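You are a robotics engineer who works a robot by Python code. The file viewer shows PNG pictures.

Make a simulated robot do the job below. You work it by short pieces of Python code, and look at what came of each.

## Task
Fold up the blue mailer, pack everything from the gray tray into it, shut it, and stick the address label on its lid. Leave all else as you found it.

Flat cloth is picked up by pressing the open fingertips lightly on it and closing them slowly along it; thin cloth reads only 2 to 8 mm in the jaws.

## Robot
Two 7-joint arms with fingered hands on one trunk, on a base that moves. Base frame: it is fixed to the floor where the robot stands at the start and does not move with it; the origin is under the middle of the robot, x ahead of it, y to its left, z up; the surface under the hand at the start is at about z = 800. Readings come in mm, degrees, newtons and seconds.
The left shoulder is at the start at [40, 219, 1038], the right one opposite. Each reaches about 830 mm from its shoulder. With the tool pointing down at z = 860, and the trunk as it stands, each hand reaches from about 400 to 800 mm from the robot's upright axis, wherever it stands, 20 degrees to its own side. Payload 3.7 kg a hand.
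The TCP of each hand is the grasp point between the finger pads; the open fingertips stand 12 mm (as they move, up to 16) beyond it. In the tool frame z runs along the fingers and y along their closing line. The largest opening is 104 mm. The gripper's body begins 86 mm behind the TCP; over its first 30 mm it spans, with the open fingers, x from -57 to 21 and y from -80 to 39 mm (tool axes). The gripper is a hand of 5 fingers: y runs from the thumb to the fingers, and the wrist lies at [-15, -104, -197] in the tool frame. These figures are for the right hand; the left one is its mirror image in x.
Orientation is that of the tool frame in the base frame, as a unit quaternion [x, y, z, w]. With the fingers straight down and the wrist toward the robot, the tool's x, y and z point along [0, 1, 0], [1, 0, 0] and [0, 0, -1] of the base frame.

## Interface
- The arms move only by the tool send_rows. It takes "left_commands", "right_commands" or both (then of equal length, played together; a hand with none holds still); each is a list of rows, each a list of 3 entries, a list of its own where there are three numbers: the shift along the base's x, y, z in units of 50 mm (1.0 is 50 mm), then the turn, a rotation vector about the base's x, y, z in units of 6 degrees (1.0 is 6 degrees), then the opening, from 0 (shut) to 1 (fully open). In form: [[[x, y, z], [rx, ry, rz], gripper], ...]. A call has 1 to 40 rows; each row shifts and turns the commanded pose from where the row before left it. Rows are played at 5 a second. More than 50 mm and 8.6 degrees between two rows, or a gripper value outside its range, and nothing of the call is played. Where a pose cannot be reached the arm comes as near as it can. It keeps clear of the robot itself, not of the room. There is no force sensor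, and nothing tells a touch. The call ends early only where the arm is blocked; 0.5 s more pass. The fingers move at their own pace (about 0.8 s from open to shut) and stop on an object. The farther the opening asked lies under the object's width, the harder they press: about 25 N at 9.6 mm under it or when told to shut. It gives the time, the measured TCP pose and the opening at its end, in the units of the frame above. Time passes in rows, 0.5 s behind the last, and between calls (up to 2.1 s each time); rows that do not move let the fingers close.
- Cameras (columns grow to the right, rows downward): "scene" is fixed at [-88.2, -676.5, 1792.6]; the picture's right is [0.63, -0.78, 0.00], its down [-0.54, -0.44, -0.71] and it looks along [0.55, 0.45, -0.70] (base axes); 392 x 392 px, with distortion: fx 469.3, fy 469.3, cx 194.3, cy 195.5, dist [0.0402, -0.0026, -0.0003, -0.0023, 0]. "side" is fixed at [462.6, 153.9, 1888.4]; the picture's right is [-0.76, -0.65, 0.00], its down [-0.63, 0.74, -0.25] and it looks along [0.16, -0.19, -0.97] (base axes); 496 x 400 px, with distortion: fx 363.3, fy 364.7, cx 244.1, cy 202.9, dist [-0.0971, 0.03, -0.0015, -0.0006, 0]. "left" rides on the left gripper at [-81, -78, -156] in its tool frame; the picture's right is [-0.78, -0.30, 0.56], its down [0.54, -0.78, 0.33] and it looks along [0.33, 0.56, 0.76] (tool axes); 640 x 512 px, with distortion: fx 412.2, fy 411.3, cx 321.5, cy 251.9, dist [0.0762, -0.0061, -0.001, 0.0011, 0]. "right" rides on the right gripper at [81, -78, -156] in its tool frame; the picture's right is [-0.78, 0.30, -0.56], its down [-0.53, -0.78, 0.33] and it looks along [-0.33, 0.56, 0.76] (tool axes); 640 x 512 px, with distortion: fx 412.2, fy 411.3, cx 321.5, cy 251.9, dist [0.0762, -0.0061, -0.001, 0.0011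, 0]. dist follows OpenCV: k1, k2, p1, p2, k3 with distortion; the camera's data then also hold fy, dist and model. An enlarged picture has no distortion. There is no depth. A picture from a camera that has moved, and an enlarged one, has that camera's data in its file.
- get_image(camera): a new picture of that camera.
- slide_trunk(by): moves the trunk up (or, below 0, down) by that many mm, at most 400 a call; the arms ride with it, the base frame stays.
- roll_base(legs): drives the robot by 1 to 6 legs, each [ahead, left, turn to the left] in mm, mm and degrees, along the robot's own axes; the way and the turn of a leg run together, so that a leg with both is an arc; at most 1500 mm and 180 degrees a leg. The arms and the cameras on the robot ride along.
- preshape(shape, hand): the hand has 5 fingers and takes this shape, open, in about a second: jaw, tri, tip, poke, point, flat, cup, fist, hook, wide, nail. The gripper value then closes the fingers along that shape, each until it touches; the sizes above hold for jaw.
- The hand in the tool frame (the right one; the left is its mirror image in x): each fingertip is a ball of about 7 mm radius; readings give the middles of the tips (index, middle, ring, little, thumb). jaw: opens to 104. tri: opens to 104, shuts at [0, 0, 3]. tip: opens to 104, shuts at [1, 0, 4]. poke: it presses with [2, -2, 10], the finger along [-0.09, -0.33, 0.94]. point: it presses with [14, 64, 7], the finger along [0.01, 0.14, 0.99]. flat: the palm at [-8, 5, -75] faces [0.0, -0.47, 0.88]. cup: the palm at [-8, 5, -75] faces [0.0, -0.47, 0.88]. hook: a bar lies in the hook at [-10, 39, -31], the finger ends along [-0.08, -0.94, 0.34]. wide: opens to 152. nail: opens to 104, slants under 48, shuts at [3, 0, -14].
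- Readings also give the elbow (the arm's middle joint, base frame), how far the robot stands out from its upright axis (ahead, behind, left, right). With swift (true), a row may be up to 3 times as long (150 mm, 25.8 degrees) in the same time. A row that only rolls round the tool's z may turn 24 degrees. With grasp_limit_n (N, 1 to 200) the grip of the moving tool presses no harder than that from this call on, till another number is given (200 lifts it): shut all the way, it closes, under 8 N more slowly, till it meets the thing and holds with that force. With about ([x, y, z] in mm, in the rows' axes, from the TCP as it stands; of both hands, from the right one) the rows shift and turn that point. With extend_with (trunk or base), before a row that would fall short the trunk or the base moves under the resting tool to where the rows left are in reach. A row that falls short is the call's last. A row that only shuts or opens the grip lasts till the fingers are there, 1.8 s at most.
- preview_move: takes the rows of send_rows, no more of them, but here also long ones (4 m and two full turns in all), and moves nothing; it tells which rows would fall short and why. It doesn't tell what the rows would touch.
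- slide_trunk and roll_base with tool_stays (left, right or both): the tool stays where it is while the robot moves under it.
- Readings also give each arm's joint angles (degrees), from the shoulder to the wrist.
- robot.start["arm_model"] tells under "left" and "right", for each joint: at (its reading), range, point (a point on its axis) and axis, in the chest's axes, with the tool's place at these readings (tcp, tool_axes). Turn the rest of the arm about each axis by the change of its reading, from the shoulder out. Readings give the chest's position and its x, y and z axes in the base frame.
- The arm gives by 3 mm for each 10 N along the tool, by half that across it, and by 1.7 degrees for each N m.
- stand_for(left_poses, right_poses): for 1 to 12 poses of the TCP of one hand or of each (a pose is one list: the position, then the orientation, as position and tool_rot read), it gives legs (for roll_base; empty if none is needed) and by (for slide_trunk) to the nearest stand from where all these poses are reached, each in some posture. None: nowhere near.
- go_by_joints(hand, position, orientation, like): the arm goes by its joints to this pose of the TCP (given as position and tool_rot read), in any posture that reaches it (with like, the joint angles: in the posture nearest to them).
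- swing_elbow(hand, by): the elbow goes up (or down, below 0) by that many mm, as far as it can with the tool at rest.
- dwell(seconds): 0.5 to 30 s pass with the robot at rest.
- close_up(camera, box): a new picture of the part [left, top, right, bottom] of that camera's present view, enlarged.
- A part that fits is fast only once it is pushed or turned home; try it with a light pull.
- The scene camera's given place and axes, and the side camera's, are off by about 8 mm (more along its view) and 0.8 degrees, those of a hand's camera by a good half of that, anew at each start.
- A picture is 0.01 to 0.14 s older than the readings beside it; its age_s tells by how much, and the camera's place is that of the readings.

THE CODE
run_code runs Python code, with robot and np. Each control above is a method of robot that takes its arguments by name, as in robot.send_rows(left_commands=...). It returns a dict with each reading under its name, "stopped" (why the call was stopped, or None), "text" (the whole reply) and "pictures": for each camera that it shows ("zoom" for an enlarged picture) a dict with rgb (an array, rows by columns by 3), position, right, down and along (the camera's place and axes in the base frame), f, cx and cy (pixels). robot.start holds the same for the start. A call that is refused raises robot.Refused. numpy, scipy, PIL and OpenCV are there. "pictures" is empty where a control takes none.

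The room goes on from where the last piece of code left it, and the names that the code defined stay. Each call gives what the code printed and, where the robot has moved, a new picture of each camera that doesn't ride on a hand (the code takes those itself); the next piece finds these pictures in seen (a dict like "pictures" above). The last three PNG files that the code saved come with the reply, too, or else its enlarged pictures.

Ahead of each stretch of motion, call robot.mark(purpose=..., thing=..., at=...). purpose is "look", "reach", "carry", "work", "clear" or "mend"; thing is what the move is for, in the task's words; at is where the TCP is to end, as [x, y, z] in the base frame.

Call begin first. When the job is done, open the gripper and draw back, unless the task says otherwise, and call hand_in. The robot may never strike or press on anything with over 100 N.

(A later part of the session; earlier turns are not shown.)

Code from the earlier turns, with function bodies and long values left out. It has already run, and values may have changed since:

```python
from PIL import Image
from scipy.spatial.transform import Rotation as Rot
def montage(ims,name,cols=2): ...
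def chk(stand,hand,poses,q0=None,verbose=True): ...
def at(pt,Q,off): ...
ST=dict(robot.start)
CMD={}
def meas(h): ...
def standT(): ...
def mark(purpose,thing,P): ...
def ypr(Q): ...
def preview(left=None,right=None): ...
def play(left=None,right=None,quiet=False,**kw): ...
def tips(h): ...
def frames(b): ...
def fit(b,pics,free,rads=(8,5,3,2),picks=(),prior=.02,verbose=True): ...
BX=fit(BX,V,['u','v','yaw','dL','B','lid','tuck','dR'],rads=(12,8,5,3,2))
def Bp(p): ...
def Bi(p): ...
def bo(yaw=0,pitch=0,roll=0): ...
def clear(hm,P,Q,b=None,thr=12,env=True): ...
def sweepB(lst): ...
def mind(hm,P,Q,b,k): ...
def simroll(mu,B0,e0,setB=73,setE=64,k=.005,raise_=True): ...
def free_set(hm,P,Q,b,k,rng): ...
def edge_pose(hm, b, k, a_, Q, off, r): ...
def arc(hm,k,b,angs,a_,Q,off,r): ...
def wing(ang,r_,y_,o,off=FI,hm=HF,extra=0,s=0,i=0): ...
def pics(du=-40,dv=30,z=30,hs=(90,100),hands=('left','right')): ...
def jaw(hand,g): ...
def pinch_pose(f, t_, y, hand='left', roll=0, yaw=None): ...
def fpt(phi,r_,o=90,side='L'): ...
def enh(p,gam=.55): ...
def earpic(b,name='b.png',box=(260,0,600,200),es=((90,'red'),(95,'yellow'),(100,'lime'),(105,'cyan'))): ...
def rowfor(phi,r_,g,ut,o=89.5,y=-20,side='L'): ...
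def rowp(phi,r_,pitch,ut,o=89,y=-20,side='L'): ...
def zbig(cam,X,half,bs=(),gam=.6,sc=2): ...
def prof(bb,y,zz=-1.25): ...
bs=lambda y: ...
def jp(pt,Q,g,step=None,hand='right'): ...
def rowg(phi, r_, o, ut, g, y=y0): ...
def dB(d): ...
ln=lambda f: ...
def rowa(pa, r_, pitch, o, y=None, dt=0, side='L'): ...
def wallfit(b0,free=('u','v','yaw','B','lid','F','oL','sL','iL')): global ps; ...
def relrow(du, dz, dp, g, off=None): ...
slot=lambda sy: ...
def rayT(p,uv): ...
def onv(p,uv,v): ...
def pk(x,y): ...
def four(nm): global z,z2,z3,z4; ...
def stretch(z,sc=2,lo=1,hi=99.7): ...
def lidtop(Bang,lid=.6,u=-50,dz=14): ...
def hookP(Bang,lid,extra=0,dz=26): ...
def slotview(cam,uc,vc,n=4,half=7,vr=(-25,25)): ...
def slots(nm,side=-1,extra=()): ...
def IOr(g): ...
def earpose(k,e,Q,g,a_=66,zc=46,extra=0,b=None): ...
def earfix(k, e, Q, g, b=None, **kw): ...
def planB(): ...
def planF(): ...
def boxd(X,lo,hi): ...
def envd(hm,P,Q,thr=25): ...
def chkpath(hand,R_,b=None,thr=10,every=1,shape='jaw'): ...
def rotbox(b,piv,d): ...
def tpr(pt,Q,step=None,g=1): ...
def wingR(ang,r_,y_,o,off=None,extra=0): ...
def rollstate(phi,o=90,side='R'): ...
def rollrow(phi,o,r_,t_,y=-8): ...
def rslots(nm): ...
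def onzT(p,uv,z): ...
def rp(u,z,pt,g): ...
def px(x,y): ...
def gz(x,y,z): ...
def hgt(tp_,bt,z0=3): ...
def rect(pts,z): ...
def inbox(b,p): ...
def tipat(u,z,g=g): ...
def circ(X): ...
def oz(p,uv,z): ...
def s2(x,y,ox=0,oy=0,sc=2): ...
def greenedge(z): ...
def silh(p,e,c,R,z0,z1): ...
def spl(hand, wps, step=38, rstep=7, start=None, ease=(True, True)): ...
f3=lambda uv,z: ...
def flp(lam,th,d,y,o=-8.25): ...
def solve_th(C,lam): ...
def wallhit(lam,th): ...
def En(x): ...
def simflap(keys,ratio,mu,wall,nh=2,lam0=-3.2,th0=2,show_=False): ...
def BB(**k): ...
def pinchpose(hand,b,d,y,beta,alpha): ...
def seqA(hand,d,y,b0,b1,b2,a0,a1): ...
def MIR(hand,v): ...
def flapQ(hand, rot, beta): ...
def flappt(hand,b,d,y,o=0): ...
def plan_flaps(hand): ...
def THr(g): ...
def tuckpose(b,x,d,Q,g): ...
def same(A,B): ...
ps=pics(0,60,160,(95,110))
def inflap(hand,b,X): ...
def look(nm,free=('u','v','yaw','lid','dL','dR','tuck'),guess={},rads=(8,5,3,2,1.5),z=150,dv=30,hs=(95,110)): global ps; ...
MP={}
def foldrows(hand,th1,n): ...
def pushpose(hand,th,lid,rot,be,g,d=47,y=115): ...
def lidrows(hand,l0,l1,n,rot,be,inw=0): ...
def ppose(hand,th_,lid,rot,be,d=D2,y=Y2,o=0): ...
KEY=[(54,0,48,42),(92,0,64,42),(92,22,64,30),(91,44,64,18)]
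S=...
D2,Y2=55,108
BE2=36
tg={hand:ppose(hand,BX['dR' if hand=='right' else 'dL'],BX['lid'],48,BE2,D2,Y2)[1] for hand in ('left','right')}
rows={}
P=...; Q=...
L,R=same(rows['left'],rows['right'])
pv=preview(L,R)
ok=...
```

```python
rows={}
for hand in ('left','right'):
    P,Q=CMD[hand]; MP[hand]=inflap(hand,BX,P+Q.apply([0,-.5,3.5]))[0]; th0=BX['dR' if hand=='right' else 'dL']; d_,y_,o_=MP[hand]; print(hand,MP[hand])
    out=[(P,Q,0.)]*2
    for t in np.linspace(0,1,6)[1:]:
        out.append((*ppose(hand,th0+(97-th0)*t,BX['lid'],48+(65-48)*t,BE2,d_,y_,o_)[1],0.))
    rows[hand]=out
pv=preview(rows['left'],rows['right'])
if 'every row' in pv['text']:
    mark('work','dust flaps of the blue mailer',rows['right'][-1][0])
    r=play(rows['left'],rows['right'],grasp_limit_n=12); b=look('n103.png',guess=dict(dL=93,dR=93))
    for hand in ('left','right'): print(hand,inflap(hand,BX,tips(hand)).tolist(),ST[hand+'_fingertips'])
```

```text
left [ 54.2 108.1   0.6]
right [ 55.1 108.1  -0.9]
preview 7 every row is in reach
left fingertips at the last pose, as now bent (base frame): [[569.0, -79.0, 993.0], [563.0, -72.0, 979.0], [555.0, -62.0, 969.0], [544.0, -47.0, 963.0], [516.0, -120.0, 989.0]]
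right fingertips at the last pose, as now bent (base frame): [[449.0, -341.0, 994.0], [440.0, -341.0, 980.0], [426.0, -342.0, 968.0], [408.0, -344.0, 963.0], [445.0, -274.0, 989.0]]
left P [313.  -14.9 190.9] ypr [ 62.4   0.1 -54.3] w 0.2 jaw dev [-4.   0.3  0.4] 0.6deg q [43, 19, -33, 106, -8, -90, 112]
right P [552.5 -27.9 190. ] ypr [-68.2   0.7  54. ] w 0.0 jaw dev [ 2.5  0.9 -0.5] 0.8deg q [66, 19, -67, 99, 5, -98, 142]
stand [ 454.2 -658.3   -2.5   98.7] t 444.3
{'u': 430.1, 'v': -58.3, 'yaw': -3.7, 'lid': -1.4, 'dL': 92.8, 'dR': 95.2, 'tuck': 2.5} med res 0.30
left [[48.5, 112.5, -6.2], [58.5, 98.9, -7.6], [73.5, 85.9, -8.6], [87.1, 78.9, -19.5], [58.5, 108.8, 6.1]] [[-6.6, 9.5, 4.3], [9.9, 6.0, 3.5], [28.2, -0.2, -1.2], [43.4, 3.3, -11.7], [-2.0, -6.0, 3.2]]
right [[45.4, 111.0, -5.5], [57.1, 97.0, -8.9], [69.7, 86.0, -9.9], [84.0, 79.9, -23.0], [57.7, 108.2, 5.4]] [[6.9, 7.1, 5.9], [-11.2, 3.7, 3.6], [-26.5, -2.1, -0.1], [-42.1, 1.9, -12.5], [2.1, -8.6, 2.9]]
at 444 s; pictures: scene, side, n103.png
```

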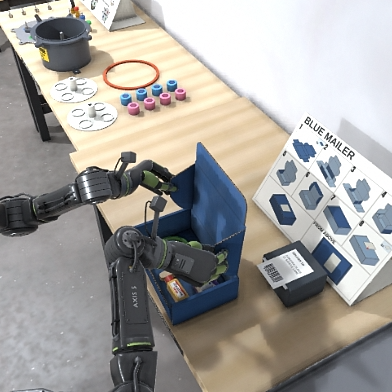

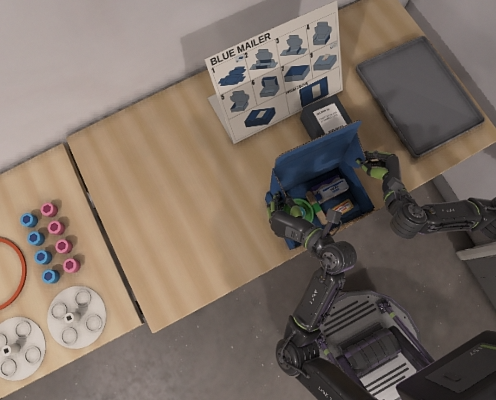

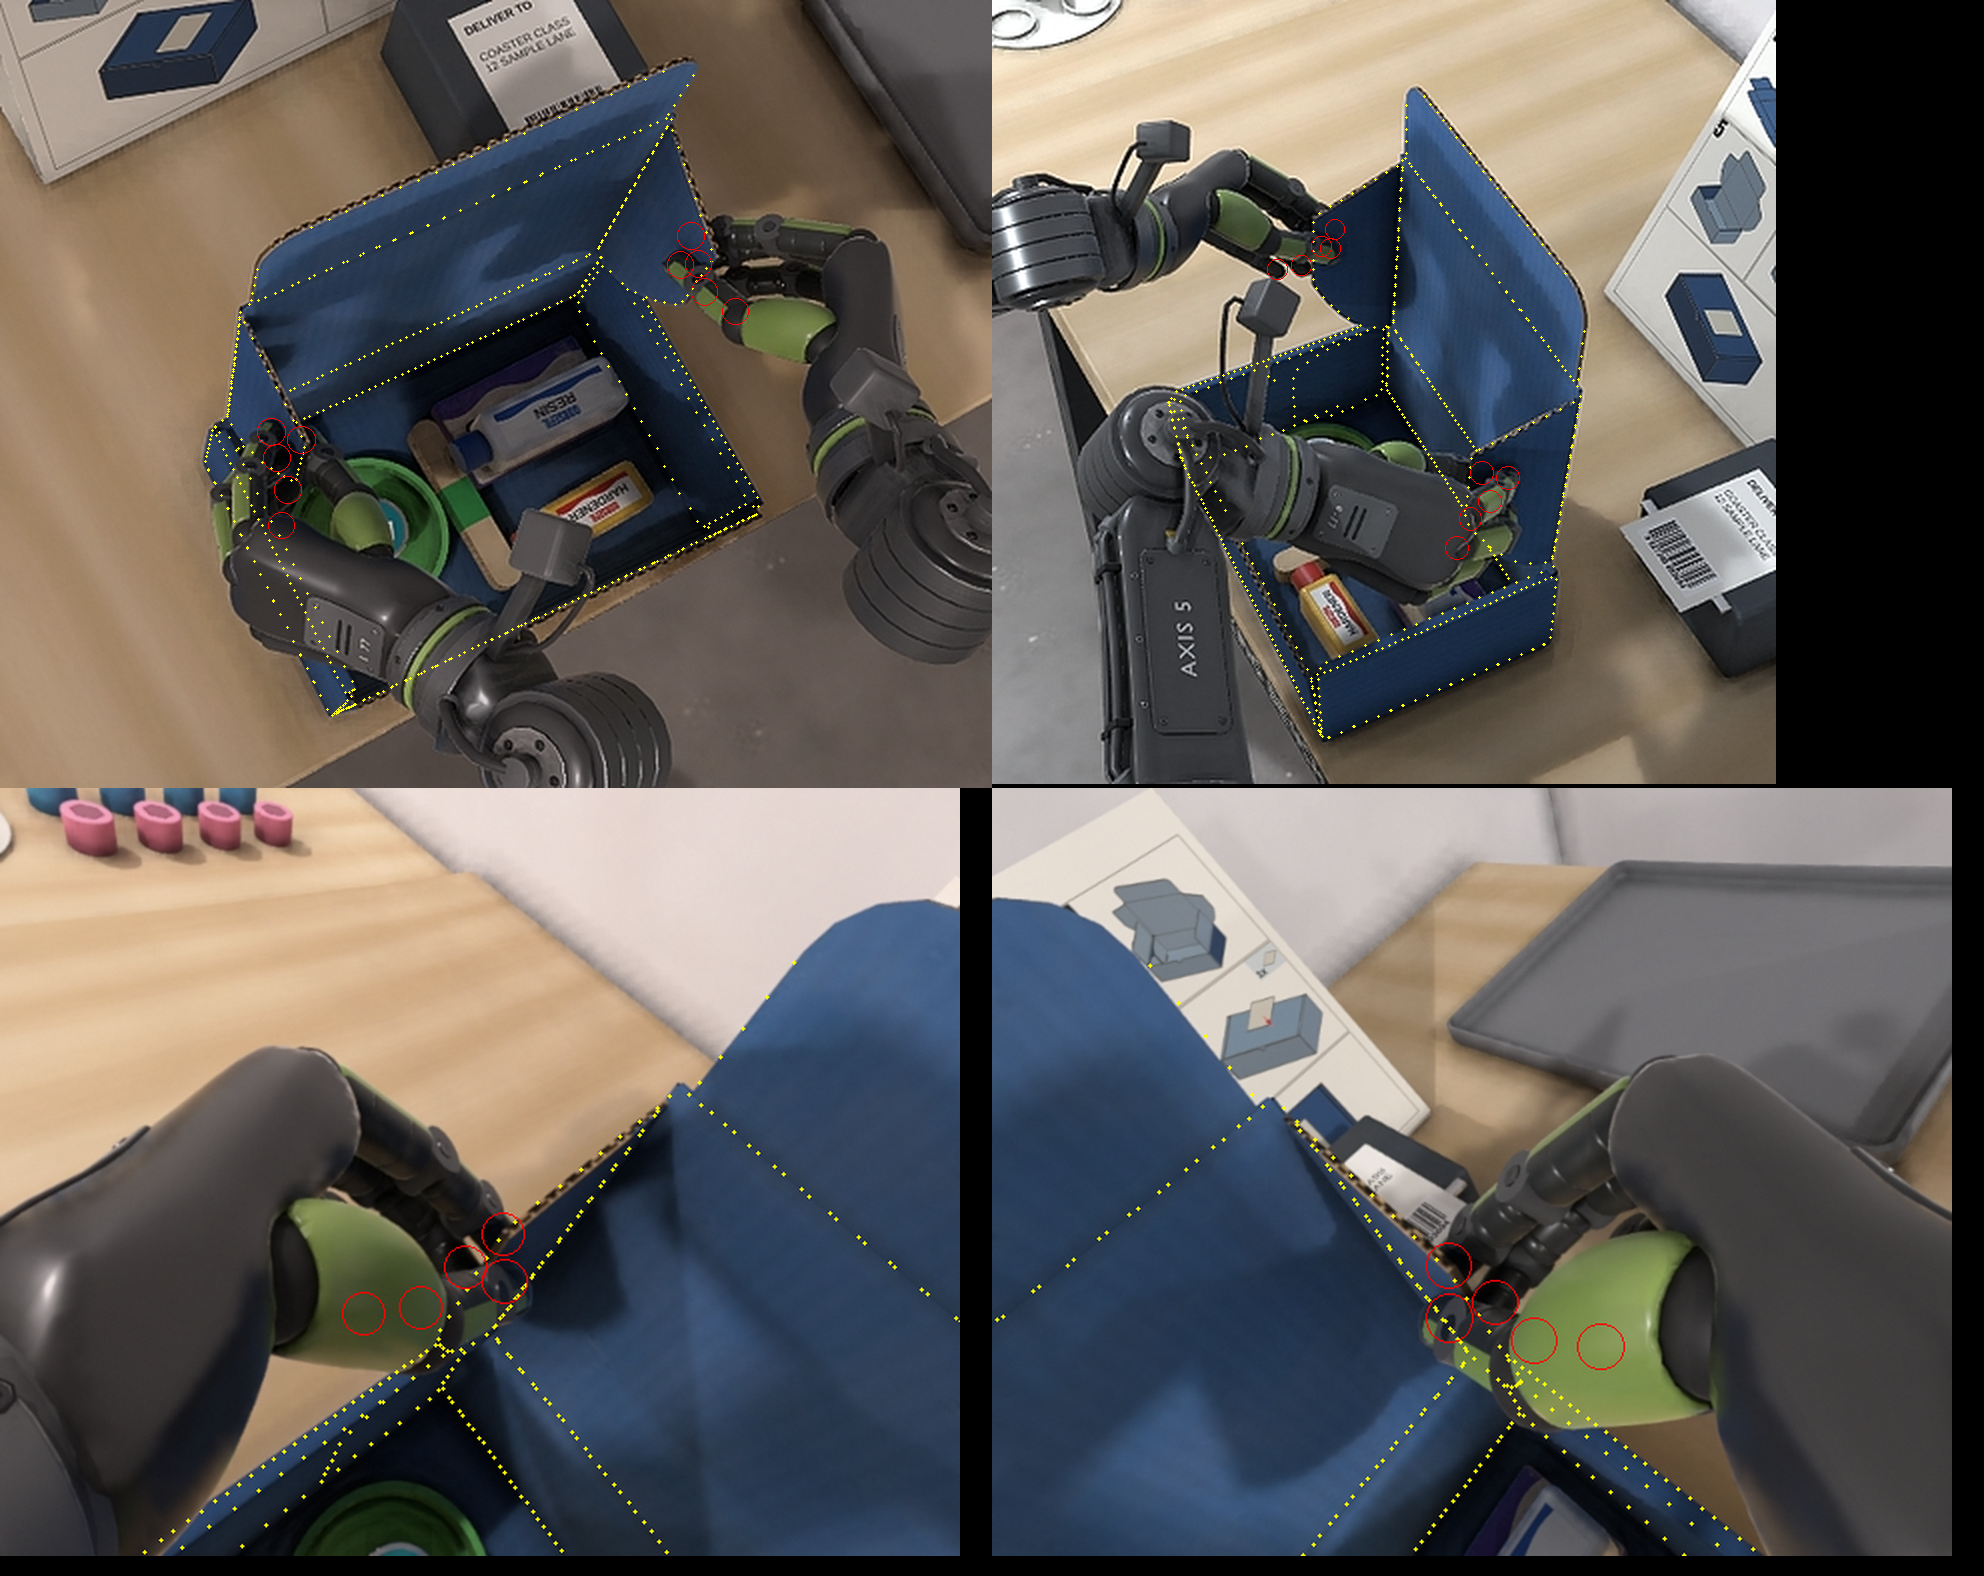

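```python
def pinchlid(hand,l1,n,co=.5,inw=0):
    l0=BX['lid']; P,Q=CMD[hand]; off=np.array([0,-.5,3.5]); R0,t0=frames(BX)['lid']; loc=(P+Q.apply(off)-t0)@R0; out=[]; s=1 if hand=='right' else -1
    ax=dB([1,0,0])
    for t in np.linspace(0,1,n+1)[1:]:
        R1,t1=frames(BB(lid=l0+(l1-l0)*t))['lid']; X=R1@(loc-[s*inw*t,0,0])+t1
        out.append((*at(X,Rot.from_rotvec(ax*np.radians(co*(l1-l0)*t))*Q,off),0.))
    return out
for co in (.45,.55,.7):
    for hand in ('left','right'):
        P,Q,g=pinchlid(hand,41,2,co)[-1]; hm=jaw(hand,.03); bb=BB(lid=41); sd='L' if hand=='left' else 'R'
        print(co,hand,ypr(Q),'wall %.0f'%min(mind(hm,P,Q,bb,k)[0] for k in ('o'+sd,'s'+sd,'i'+sd,'F')),'tuck',[round(mind(hm,P,Q,BB(lid=41,tuck=t_),'tuck')[0]) for t_ in (80,95,108)],'wrist',Bi(P+Q.apply(MIR(hand,[-15,-104,-197]))).round(0))
pv=preview(pinchlid('left',41,10,.55),pinchlid('right',41,10,.55))
if 'every row' in pv['text']:
    L=pinchlid('left',22,6,.55); R=pinchlid('right',22,6,.55)
    mark('work','lid of the blue mailer',R[-1][0])
    r=play(L,R); b=look('n104.png',guess=dict(lid=21,tuck=3),z=130,dv=10,free=('u','v','yaw','lid','dL','dR','tuck','B'))
    for hand in ('left','right'): print(hand,inflap(hand,BX,tips(hand)).tolist())
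```

```text
0.45 left [ 40.4  24.  -70.3] wall 7 tuck [14, 7, 2] wrist [ -90. -245.  159.]
0.45 right [-45.8  24.9  70. ] wall 9 tuck [14, 7, 2] wrist [  97. -244.  160.]
0.55 left [ 30.5  34.5 -72.9] wall 5 tuck [19, 11, 5] wrist [ -90. -247.  143.]
0.55 right [-35.9  35.4  72.5] wall 8 tuck [19, 11, 5] wrist [  97. -246.  144.]
0.7 left [  9.7  56.  -75.6] wall 4 tuck [27, 17, 10] wrist [ -90. -247.  118.]
0.7 right [-15.6  56.5  74.9] wall 7 tuck [26, 16, 9] wrist [  97. -247.  119.]
preview 10 every row is in reach
left fingertips at the last pose, as now bent (base frame): [[494.0, -68.0, 933.0], [491.0, -65.0, 916.0], [482.0, -61.0, 900.0], [477.0, -46.0, 889.0], [482.0, -76.0, 927.0]]
right fingertips at the last pose, as now bent (base frame): [[393.0, -288.0, 935.0], [386.0, -288.0, 918.0], [380.0, -285.0, 902.0], [364.0, -290.0, 891.0], [390.0, -273.0, 928.0]]
left P [313.  -54.7 162.6] ypr [ 51.   13.1 -65.8] w 0.2 jaw dev [-1.5  0.1  1.7] 0.5deg q [28, 23, -36, 115, -23, -77, 124]
right P [549.6 -70.  164.3] ypr [-57.1  13.7  65.8] w 0.0 jaw dev [ 2.3 -1.4  2.8] 1.1deg q [56, 22, -73, 108, -16, -98, 152]
stand [ 454.2 -658.3   -2.5   98.2] t 446.1
{'u': 428.9, 'v': -59.5, 'yaw': -3.6, 'lid': 18.7, 'dL': 95.2, 'dR': 93.2, 'tuck': 4.2, 'B': 89.2} med res 0.33
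left [[48.7, 109.3, -4.6], [60.4, 97.3, -6.7], [76.4, 87.9, -7.8], [90.9, 81.5, -20.0], [60.8, 106.2, 7.4]]
right [[48.1, 110.3, -5.2], [61.0, 97.4, -8.2], [75.1, 88.6, -8.2], [91.2, 84.6, -21.0], [60.8, 108.4, 5.5]]
at 446 s; pictures: scene, side, n104.png
```

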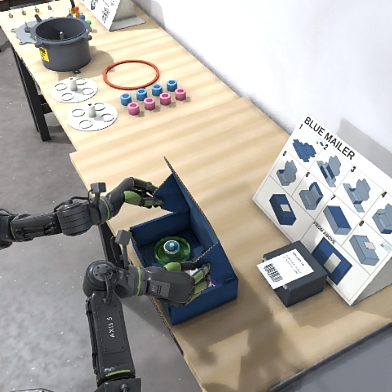

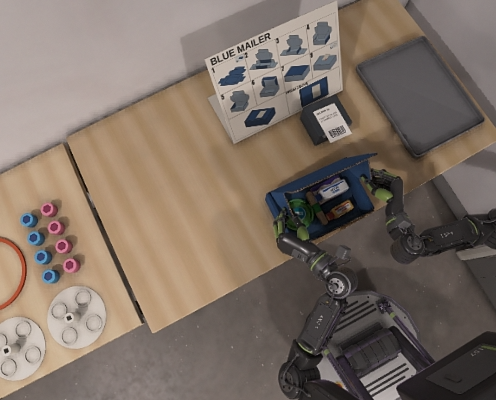

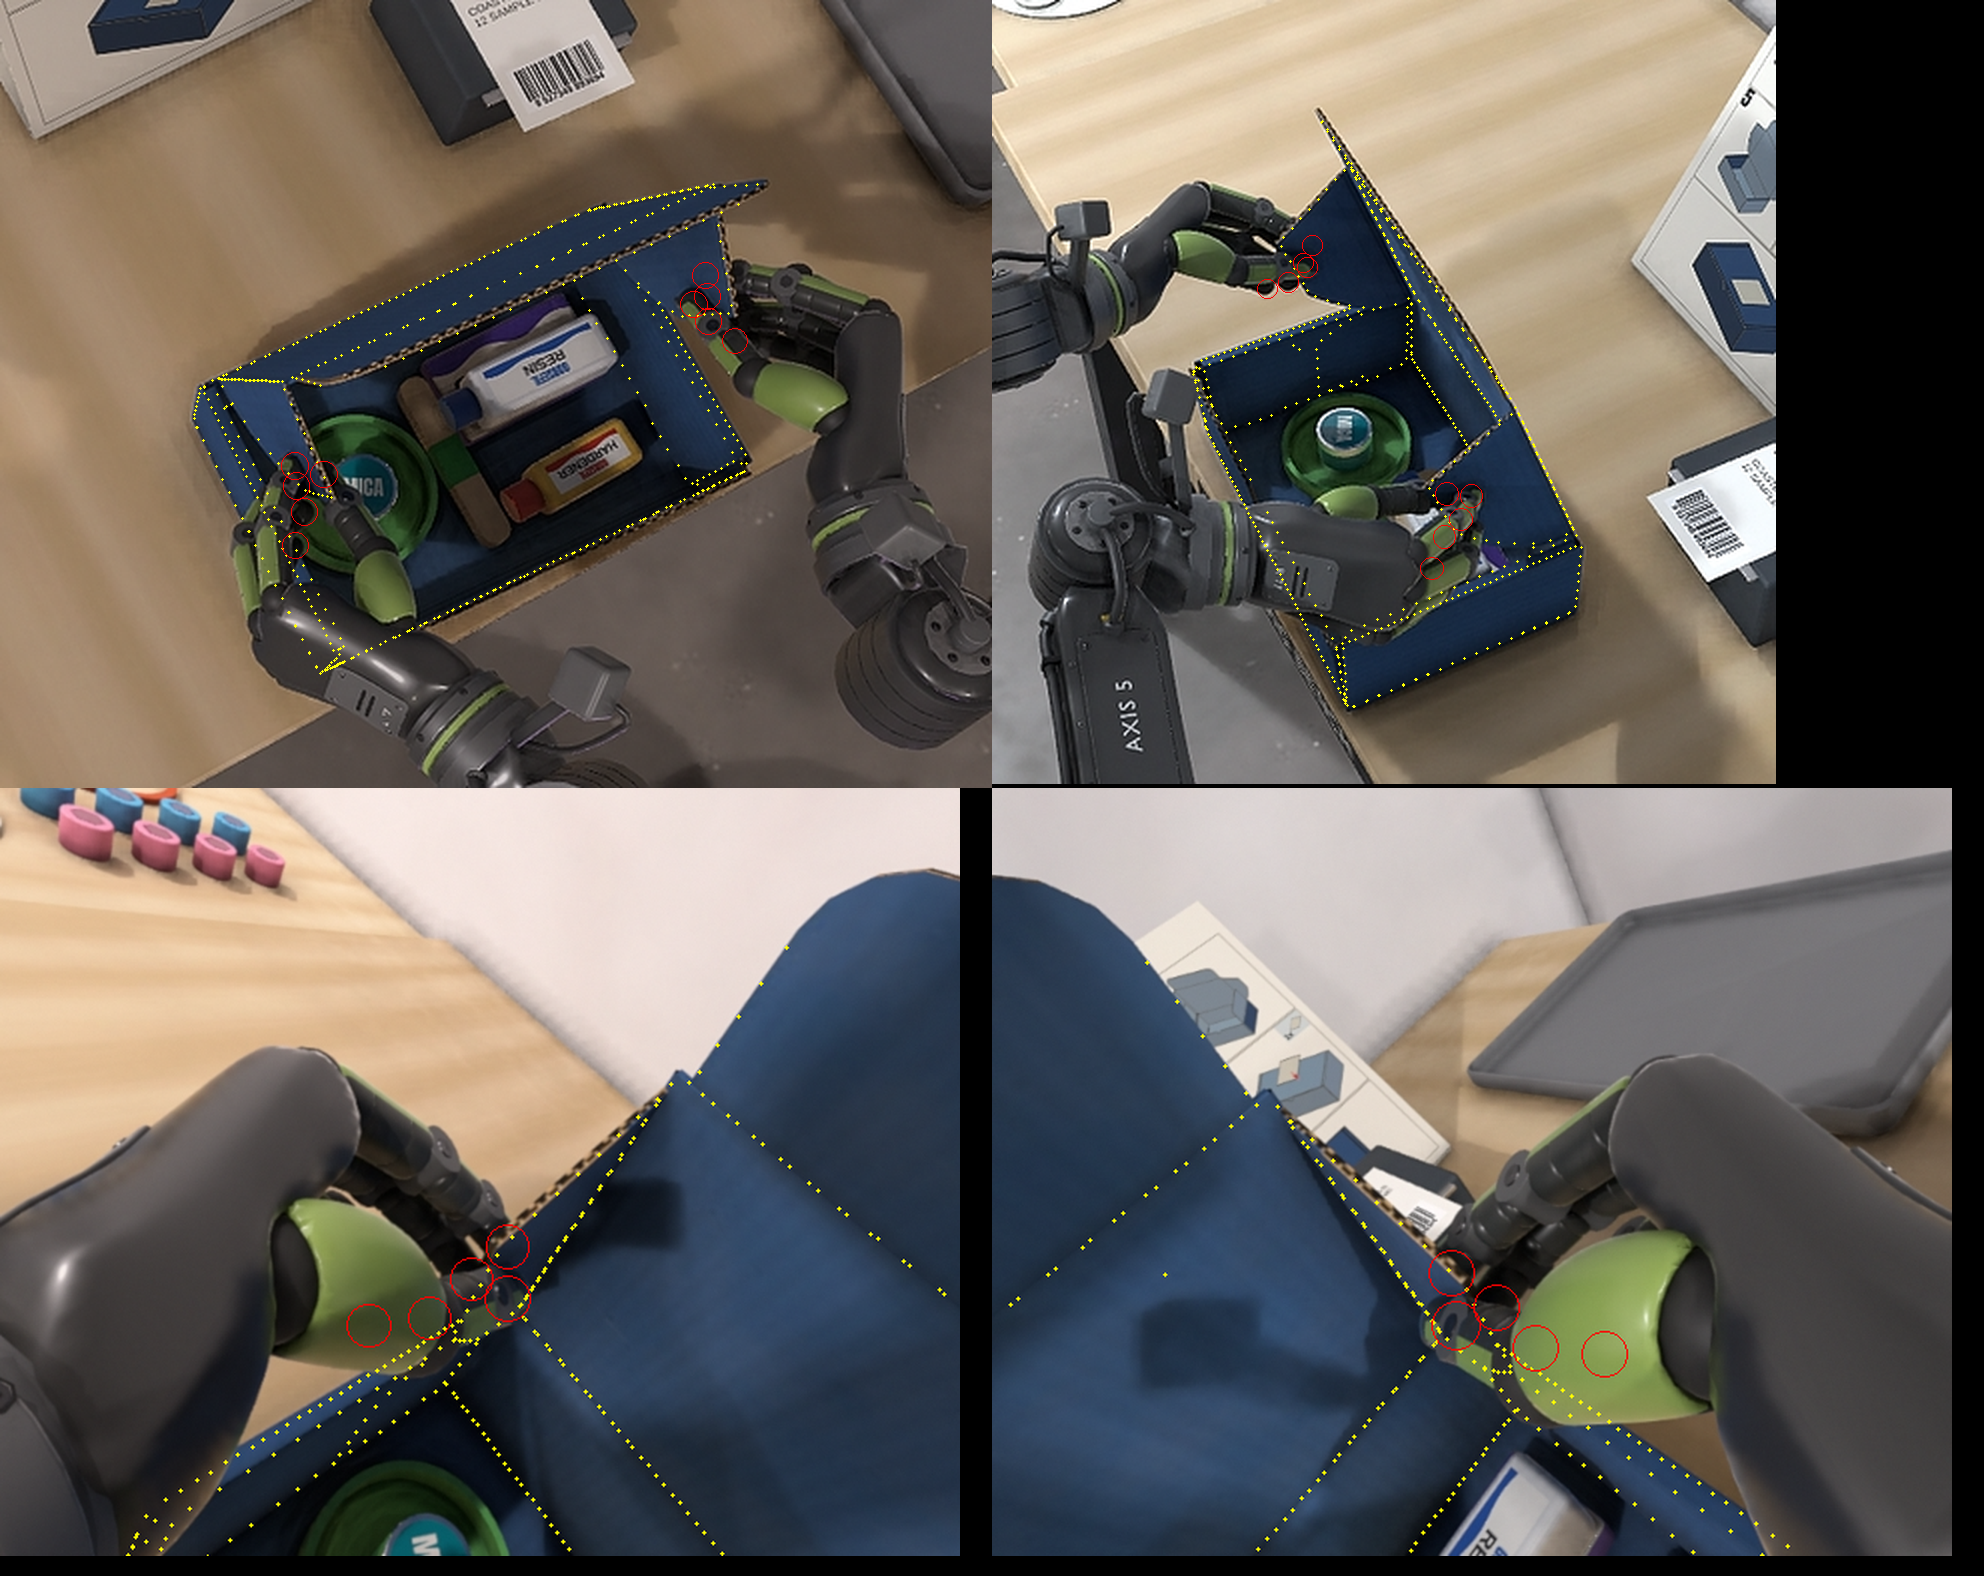

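```python
ims=[]
for cam,x,hf,sc in (('side',-122,9,1),('scene',122,11,1),('scene',-122,11,1),('side',122,9,1),('left',-122,60,1),('right',122,60,1)):
    im,z_=zbig(cam,Bp([x,72,80]),hf,sc=sc); ims.append(im.resize((640,int(640*im.height/im.width)),Image.LANCZOS))
montage(ims,'n105.png',3)
print(ST['left_fingertips'],ST['right_fingertips'])
bb=fit(dict(BX),ps,['u','v','yaw','lid','B','F','rx','ry','z'],[3,2,1.5])
```

```text
[[-6.6, 9.5, 4.3], [9.9, 6.0, 3.5], [26.6, -0.5, -1.5], [43.4, 3.3, -11.7], [-0.8, -6.8, 3.0]] [[6.9, 7.1, 5.9], [-11.3, 4.2, 4.4], [-26.2, -2.1, 0.5], [-42.1, 1.9, -12.5], [1.0, -8.2, 2.6]]
{'u': 428.8, 'v': -59.6, 'yaw': -3.6, 'lid': 18.8, 'B': 89.4, 'F': 86.7, 'rx': -0.3, 'ry': 0.0, 'z': 0.3} med res 0.32
at 446 s; pictures: n105.png
```

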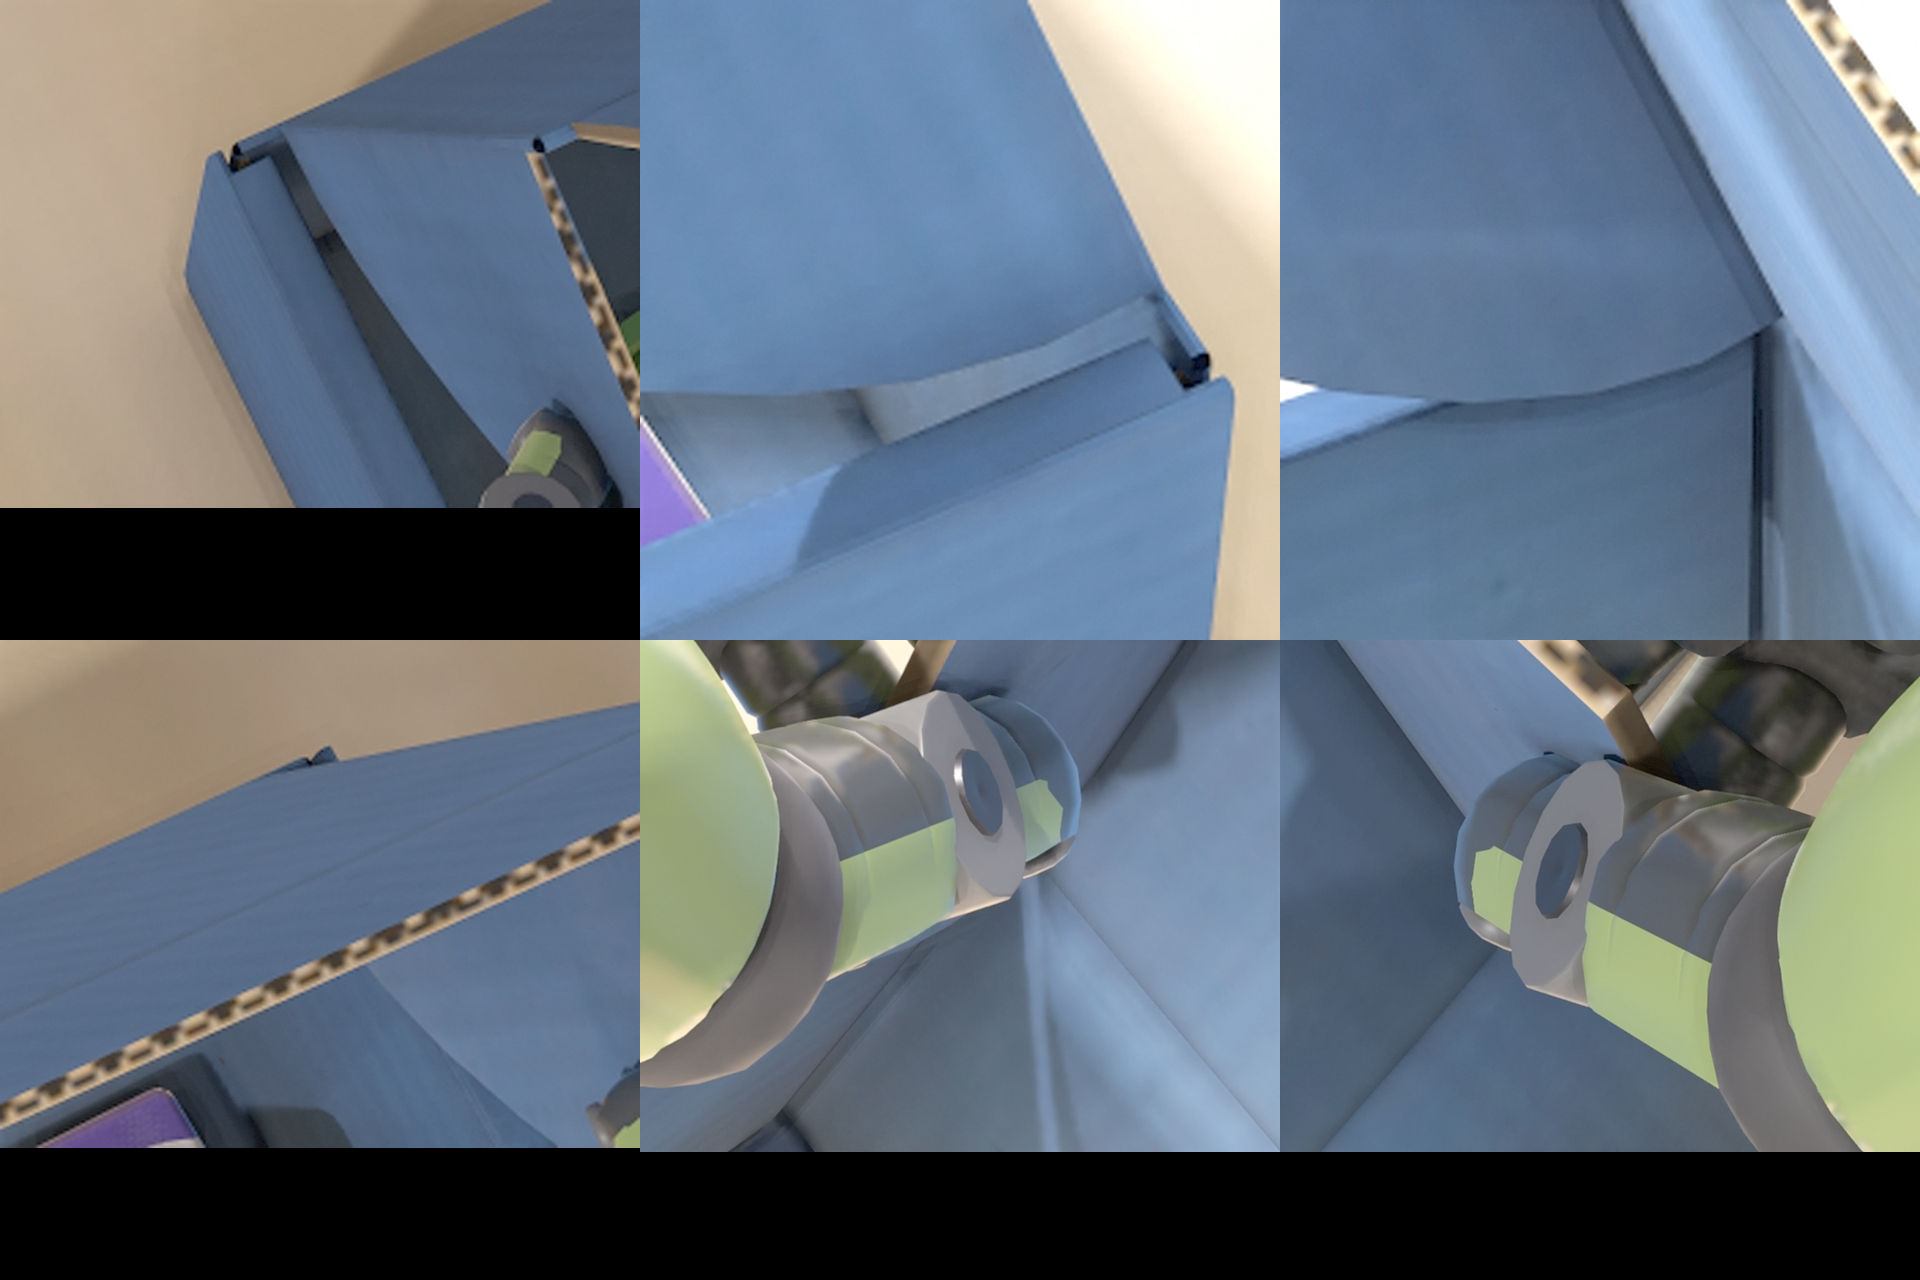

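```python
L=pinchlid('left',39.5,6,.8); R=pinchlid('right',39.5,6,.8)
for hand,X in (('left',L),('right',R)):
    P,Q,g=X[-1]; hm=jaw(hand,.03); bb=BB(lid=39.5); sd='L' if hand=='left' else 'R'
    print(hand,Bi(P).round(0),ypr(Q),'wall',[mind(hm,P,Q,bb,k) for k in ('o'+sd,'s'+sd,'F')],'tuck',[round(mind(hm,P,Q,BB(lid=39.5,tuck=t_),'tuck')[0]) for t_ in (80,95,108)],'wrist',Bi(P+Q.apply(MIR(hand,[-15,-104,-197]))).round(0))
pv=preview(L,R)
```

```text
left [-114.  -26.  124.] [ 10.2  55.5 -75.5] wall [(np.float64(1.818686813388199), np.str_('little')), (np.float64(1.8186868133881333), np.str_('little')), (np.float64(25.520258312462055), np.str_('palm'))] tuck [30, 20, 13] wrist [ -89. -248.  116.]
right [119. -25. 125.] [-16.1  56.   74.9] wall [(np.float64(6.132116020979343), np.str_('little')), (np.float64(6.132116020979247), np.str_('little')), (np.float64(28.858349544888497), np.str_('palm'))] tuck [30, 20, 13] wrist [  97. -247.  116.]
preview 6 every row is in reach
left fingertips at the last pose, as now bent (base frame): [[491.0, -67.0, 931.0], [490.0, -65.0, 914.0], [483.0, -62.0, 898.0], [479.0, -48.0, 885.0], [480.0, -76.0, 923.0]]
right fingertips at the last pose, as now bent (base frame): [[391.0, -287.0, 933.0], [387.0, -288.0, 915.0], [381.0, -285.0, 899.0], [366.0, -291.0, 887.0], [388.0, -272.0, 924.0]]
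at 446 s; pictures: scene, side
```

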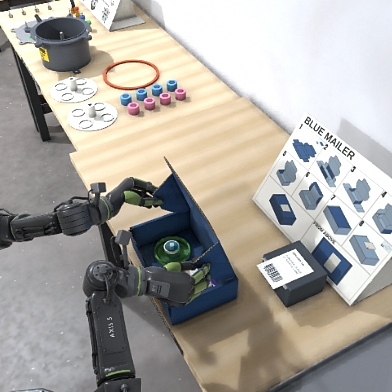

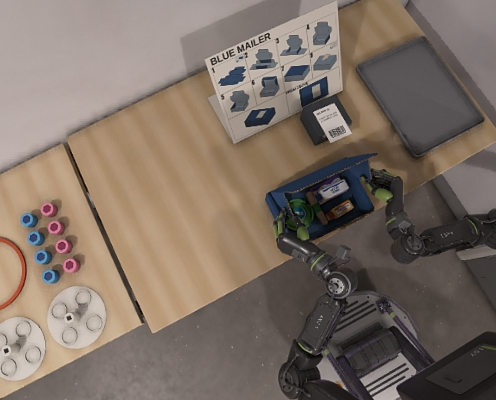

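```python
mark('work','lid of the blue mailer',R[-1][0])
r=play(L,R,grasp_limit_n=15); b=look('n106.png',guess=dict(lid=39,tuck=5),z=120,dv=0,free=('u','v','yaw','lid','dL','dR','tuck','B'))
for hand in ('left','right'): print(hand,inflap(hand,BX,tips(hand)).tolist())
```

```text
left P [308.5 -79.  126.7] ypr [ 10.  56. -76.] w 0.2 jaw dev [-4.5 -0.9  2.9] 0.6deg q [16, 25, -39, 110, -52, -61, 149]
right P [548.5 -94.7 130.1] ypr [-14.2  58.7  75.5] w 0.0 jaw dev [ 2.7 -2.6  5.4] 1.2deg q [40, 21, -73, 103, -47, -90, 161]
stand [ 454.2 -658.3   -2.5   98.2] t 447.9
{'u': 428.8, 'v': -59.5, 'yaw': -3.6, 'lid': 38.9, 'dL': 94.3, 'dR': 93.4, 'tuck': 1.9, 'B': 89.5} med res 0.27
left [[47.8, 109.5, -6.3], [62.0, 96.8, -8.1], [77.2, 89.9, -9.5], [92.3, 84.5, -21.5], [60.6, 107.4, 4.9]]
right [[47.8, 112.7, -6.7], [60.0, 99.9, -8.8], [74.7, 92.0, -8.9], [90.9, 89.0, -21.8], [58.7, 109.5, 5.2]]
at 448 s; pictures: scene, side, n106.png
```

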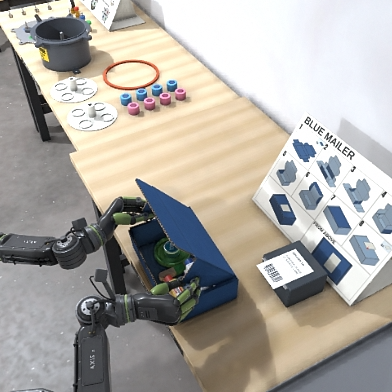

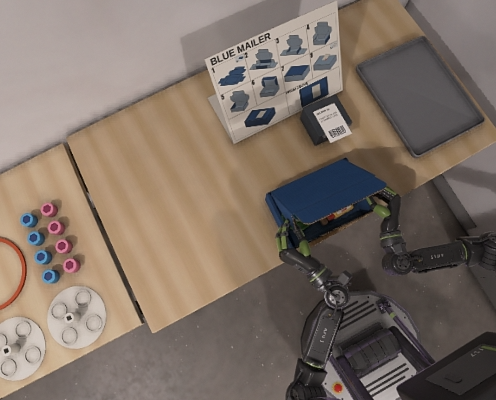

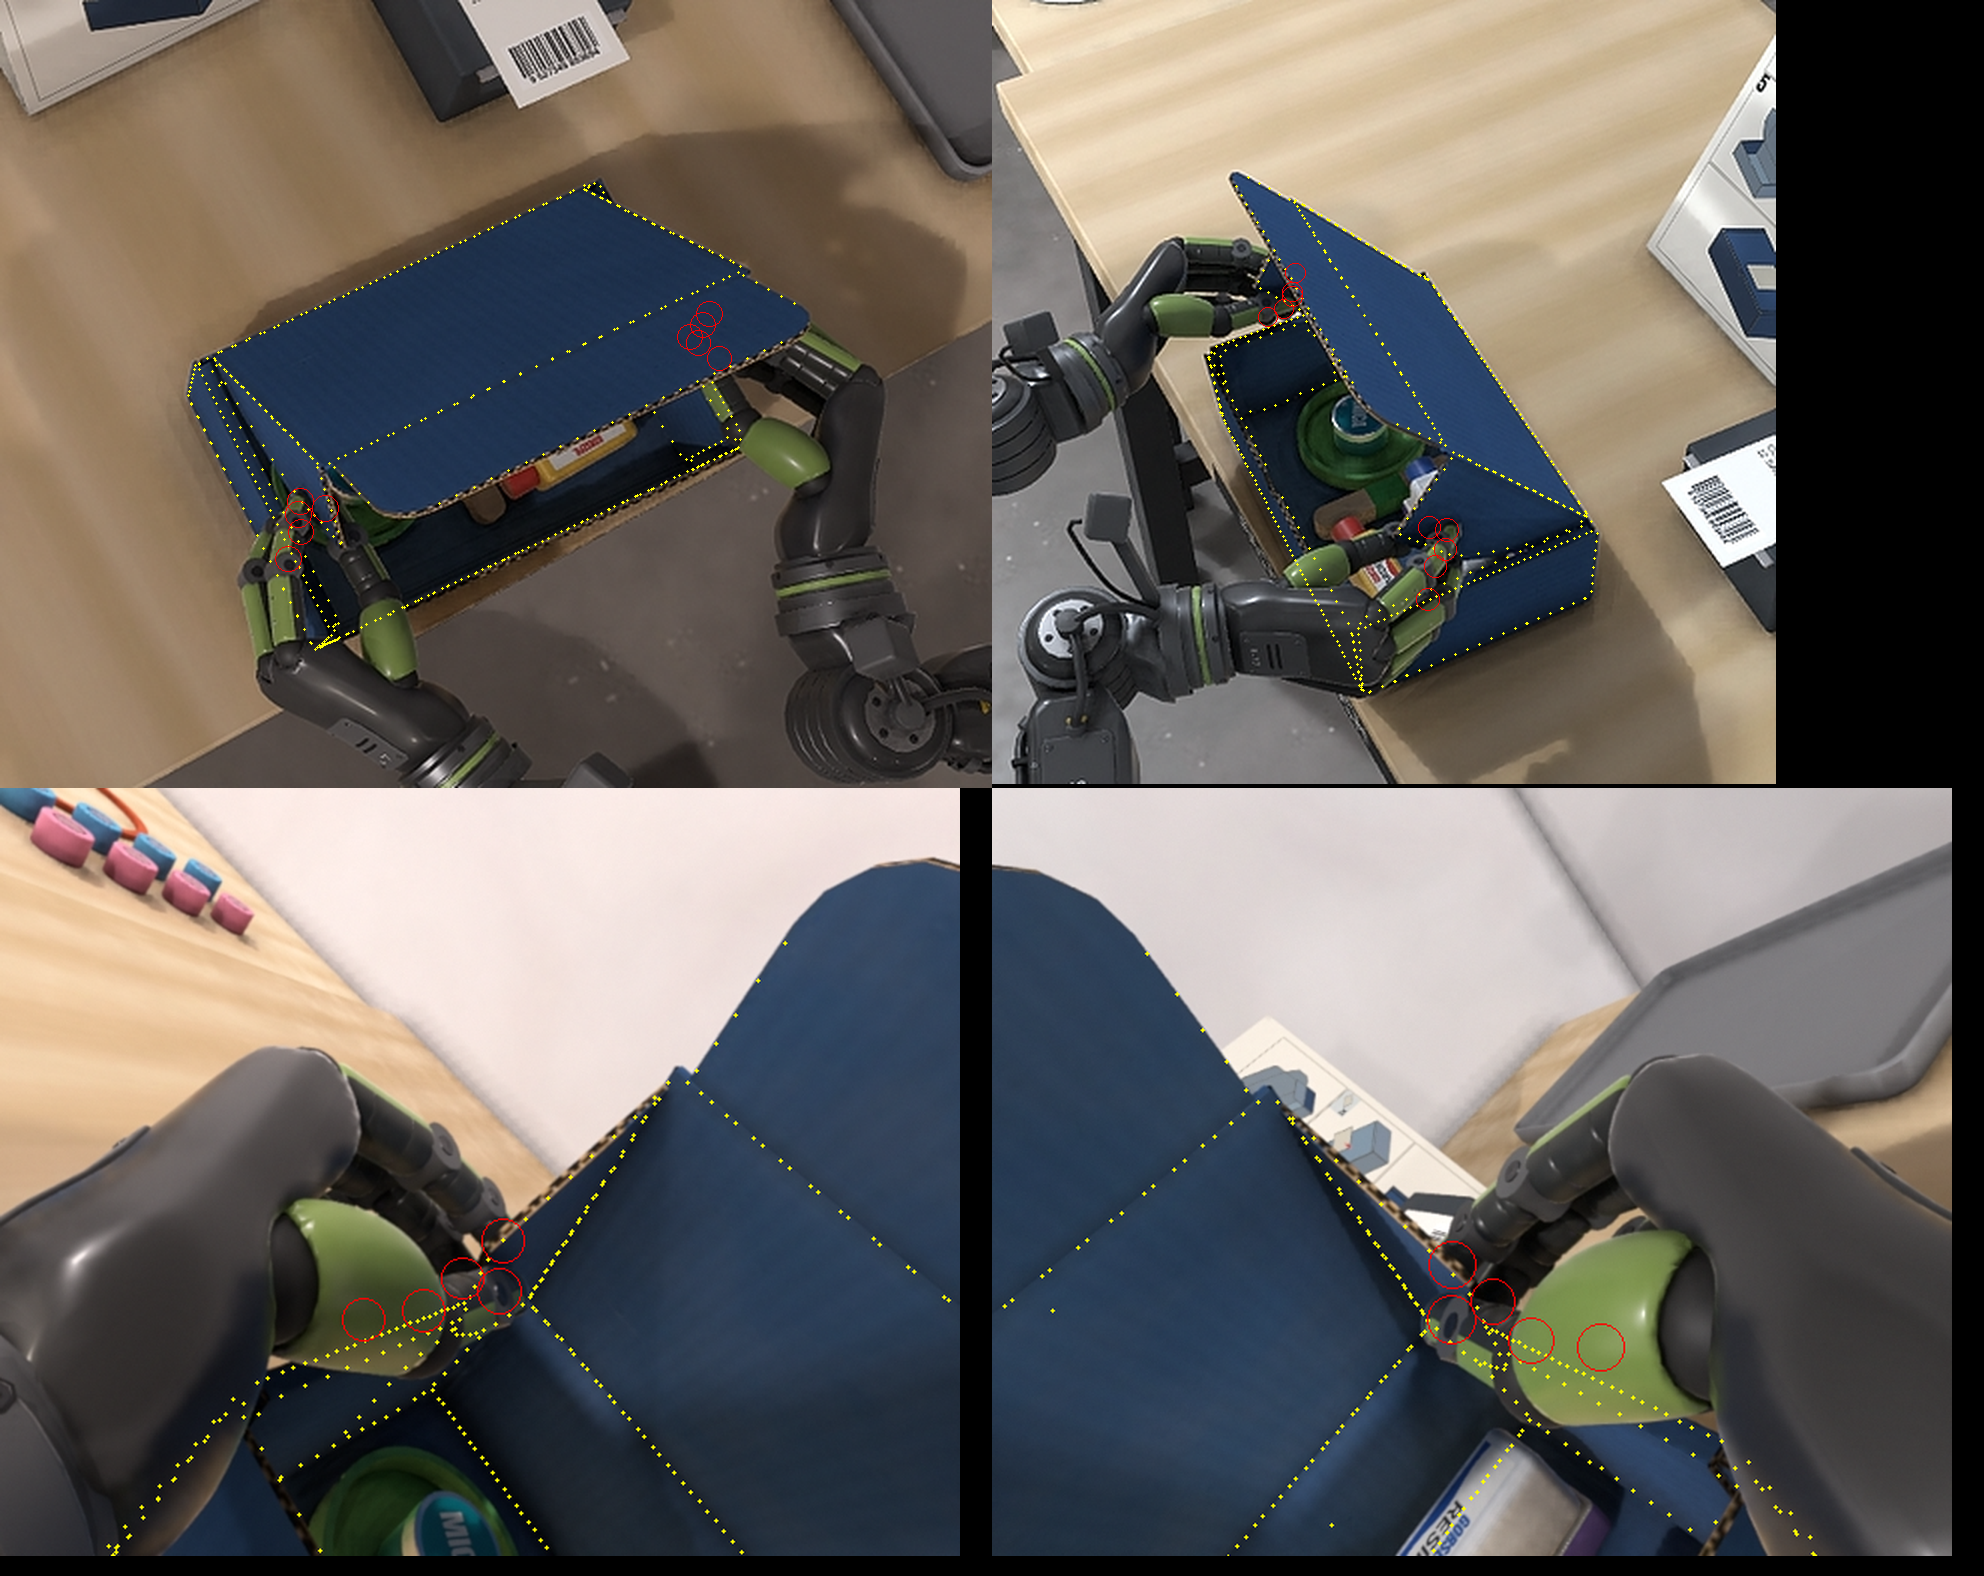

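```python
XT=-30; GT=.72; QT=bo(22,0)
Pt0,_=tuckpose(BB(tuck=-9),XT,61,QT,GT)
P,Q=CMD['right']; Pm_,Qm_=meas('right')
Ro=[(P+dB([1.5,-1,3]),Q,.3),(P+dB([3,-2,5]),Q,.3)]
from scipy.spatial.transform import Slerp
sl=Slerp([0,1],Rot.concatenate([Q,QT]))
R=spl('right',[(P+dB([32,-62,18]),sl(.05),.3,25),(Bp([195,-85,235]),sl(.45),.3,50),(Bp([110,-40,322]),sl(.85),.3,50),(Pt0+[10,12,32],QT,.3,20),(Pt0,QT,.3)],step=40,rstep=7.8,start=Ro[-1])
n=len(R); R=[(p,q,.3 if i<n-9 else min(GT,.3+.085*(i-(n-10)))) for i,(p,q,g) in enumerate(R)]
def hh2(Pa,Qa,ga,Pb,Qb,gb):
    Sa,Na=jaw('left',ga); Sb,Nb=jaw('right',gb); A=Pa+Qa.apply(Sa[:,:3]); B_=Pb+Qb.apply(Sb[:,:3]); d=np.linalg.norm(A[:,None]-B_[None],axis=2)-Sa[:,3][:,None]-Sb[:,3][None]; i,j=np.unravel_index(d.argmin(),d.shape); return '%s-%s %.0f'%(Na[i],Nb[j],d.min())
for p,q,g in Ro+R: print(Bi(p).round(0),ypr(q).round(0),round(g,2),clear(jaw('right',g),p,q,BB(dR=88),thr=14),hh2(*CMD['left'],.03,p,q,g))
F_=[(*tuckpose(BB(tuck=t_),XT,d_,QT,GT),GT) for t_,d_ in zip(np.linspace(0,105,8),np.linspace(61,52,8))]
for (p,q,g),t_ in zip(F_,np.linspace(0,105,8)): print(t_,Bi(p).round(0),clear(jaw('right',g),p,q,BB(tuck=t_),thr=16),hh2(*CMD['left'],.03,p,q,g))
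pv=preview(right=Ro+R+F_)
```

```text
[120. -26. 128.] [-16.  56.  75.] 0.3 ['index/dR- 7', 'middle/dR- 11', 'thumb/dR+ 13'] wrist-wrist 84
[122. -27. 130.] [-16.  56.  75.] 0.3 ['index/dR- 8', 'middle/dR- 12', 'thumb/dR+ 11'] wrist-wrist 86
[128. -41. 133.] [-16.  55.  74.] 0.3 ['index/dR- 14', 'thumb/dR+ 9'] wrist-wrist 96
[139. -62. 137.] [-17.  53.  72.] 0.3 ['thumb/dR+ 13'] wrist-wrist 114
[154. -84. 151.] [-17.  50.  69.] 0.3 [] wrist-wrist 145
[160. -87. 163.] [-17.  46.  64.] 0.3 [] wrist-wrist 172
[168. -86. 179.] [-15.  42.  58.] 0.3 [] cam-cam 195
[176. -86. 195.] [-14.  39.  52.] 0.3 [] cam-cam 211
[181. -85. 211.] [-12.  36.  46.] 0.3 [] cam-cam 226
[182. -82. 227.] [-10.  32.  40.] 0.3 [] cam-cam 237
[179. -78. 243.] [-7. 29. 35.] 0.3 [] cam-thumb 238
[171. -72. 258.] [-4. 26. 30.] 0.3 [] cam-thumb 236
[157. -65. 273.] [-1. 22. 24.] 0.3 [] cam-thumb 232
[143. -57. 289.] [ 2. 18. 19.] 0.3 [] cam-thumb 229
[127. -49. 302.] [ 5. 14. 14.] 0.39 [] cam-thumb 223
[108. -41. 311.] [ 9. 10. 10.] 0.47 [] cam-thumb 217
[ 76. -27. 317.] [11.  8.  7.] 0.55 [] cam-thumb 204
[ 39. -13. 313.] [14.  5.  4.] 0.64 [] cam-thumb 188
[  3.   0. 308.] [16.  3.  2.] 0.72 [] cam-thumb 178
[-26.  11. 304.] [18.  1.  0.] 0.72 [] cam-thumb 175
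[-41.  11. 290.] [18.  0.  0.] 0.72 [] thumb-thumb 164
[-45.   6. 279.] [18.  0.  0.] 0.72 [] thumb-thumb 151
[-47.   3. 271.] [18.  0.  0.] 0.72 ['thumb/tuck- 11'] thumb-thumb 143
0.0 [-47.  -6. 267.] ['thumb/tuck- -0'] index-index 136
15.0 [-47. -17. 256.] ['thumb/tuck- -0'] index-index 123
30.0 [-47. -26. 243.] ['thumb/tuck- -0'] index-index 110
45.0 [-47. -31. 229.] ['thumb/tuck- -0'] index-index 96
60.0 [-47. -32. 214.] ['index/lid- 11', 'thumb/tuck- -0'] index-index 83
75.0 [-47. -29. 200.] ['index/lid- 4', 'middle/lid- 9', 'thumb/tuck- -0'] index-index 73
90.0 [-47. -23. 187.] ['index/lid- 1', 'middle/lid- 6', 'ring/lid- 15', 'thumb/tuck- -0'] index-index 67
105.0 [-47. -14. 177.] ['index/lid- 2', 'middle/lid- 7', 'ring/lid- 15', 'thumb/tuck- -0'] index-index 65
preview 31 every row is in reach
right fingertips at the last pose, as now bent (base frame): [[473.0, -129.0, 972.0], [468.0, -147.0, 973.0], [461.0, -162.0, 977.0], [465.0, -177.0, 989.0], [457.0, -134.0, 974.0]]
at 448 s; pictures: scene, side
```

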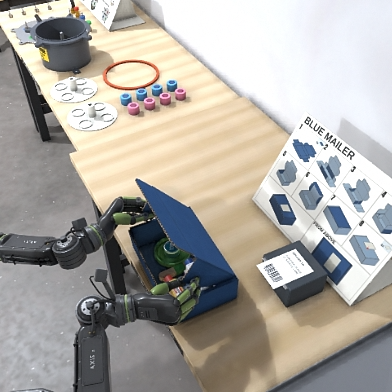

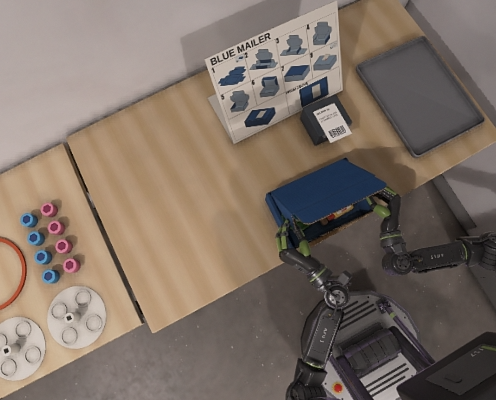

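```python
mark('reach','tuck flap of the lid',R[-2][0])
r=play(right=Ro+R[:-2]); b=look('n107.png',z=150,dv=0,free=('u','v','yaw','lid','dL','dR','tuck','B'),guess=dict(dR=88))
print('left',inflap('left',BX,tips('left')).tolist())
```

```text
left P [311.9 -78.8 125.6] ypr [ 10.4  55.2 -75.9] w 0.2 jaw dev [-1.1 -0.6  1.8] 0.4deg q [16, 25, -39, 110, -52, -61, 149]
right P [388.3 -45.2 289. ] ypr [18.5 -0.2 -0.3] w 74.3 jaw dev [-0.4  1.1 -1.3] 0.4deg q [99, -2, -74, 56, 66, -79, 37]
stand [ 454.2 -658.3   -2.5  100.9] t 452.6
{'u': 436.7, 'v': -60.0, 'yaw': -4.6, 'lid': 38.9, 'dL': 89.8, 'dR': 86.2, 'tuck': 0.2, 'B': 90.6} med res 0.34
left [[48.5, 109.1, -6.2], [61.6, 97.8, -7.0], [76.8, 90.9, -7.4], [93.0, 86.0, -18.1], [58.6, 106.1, 5.4]]
at 453 s; pictures: scene, side, n107.png
```

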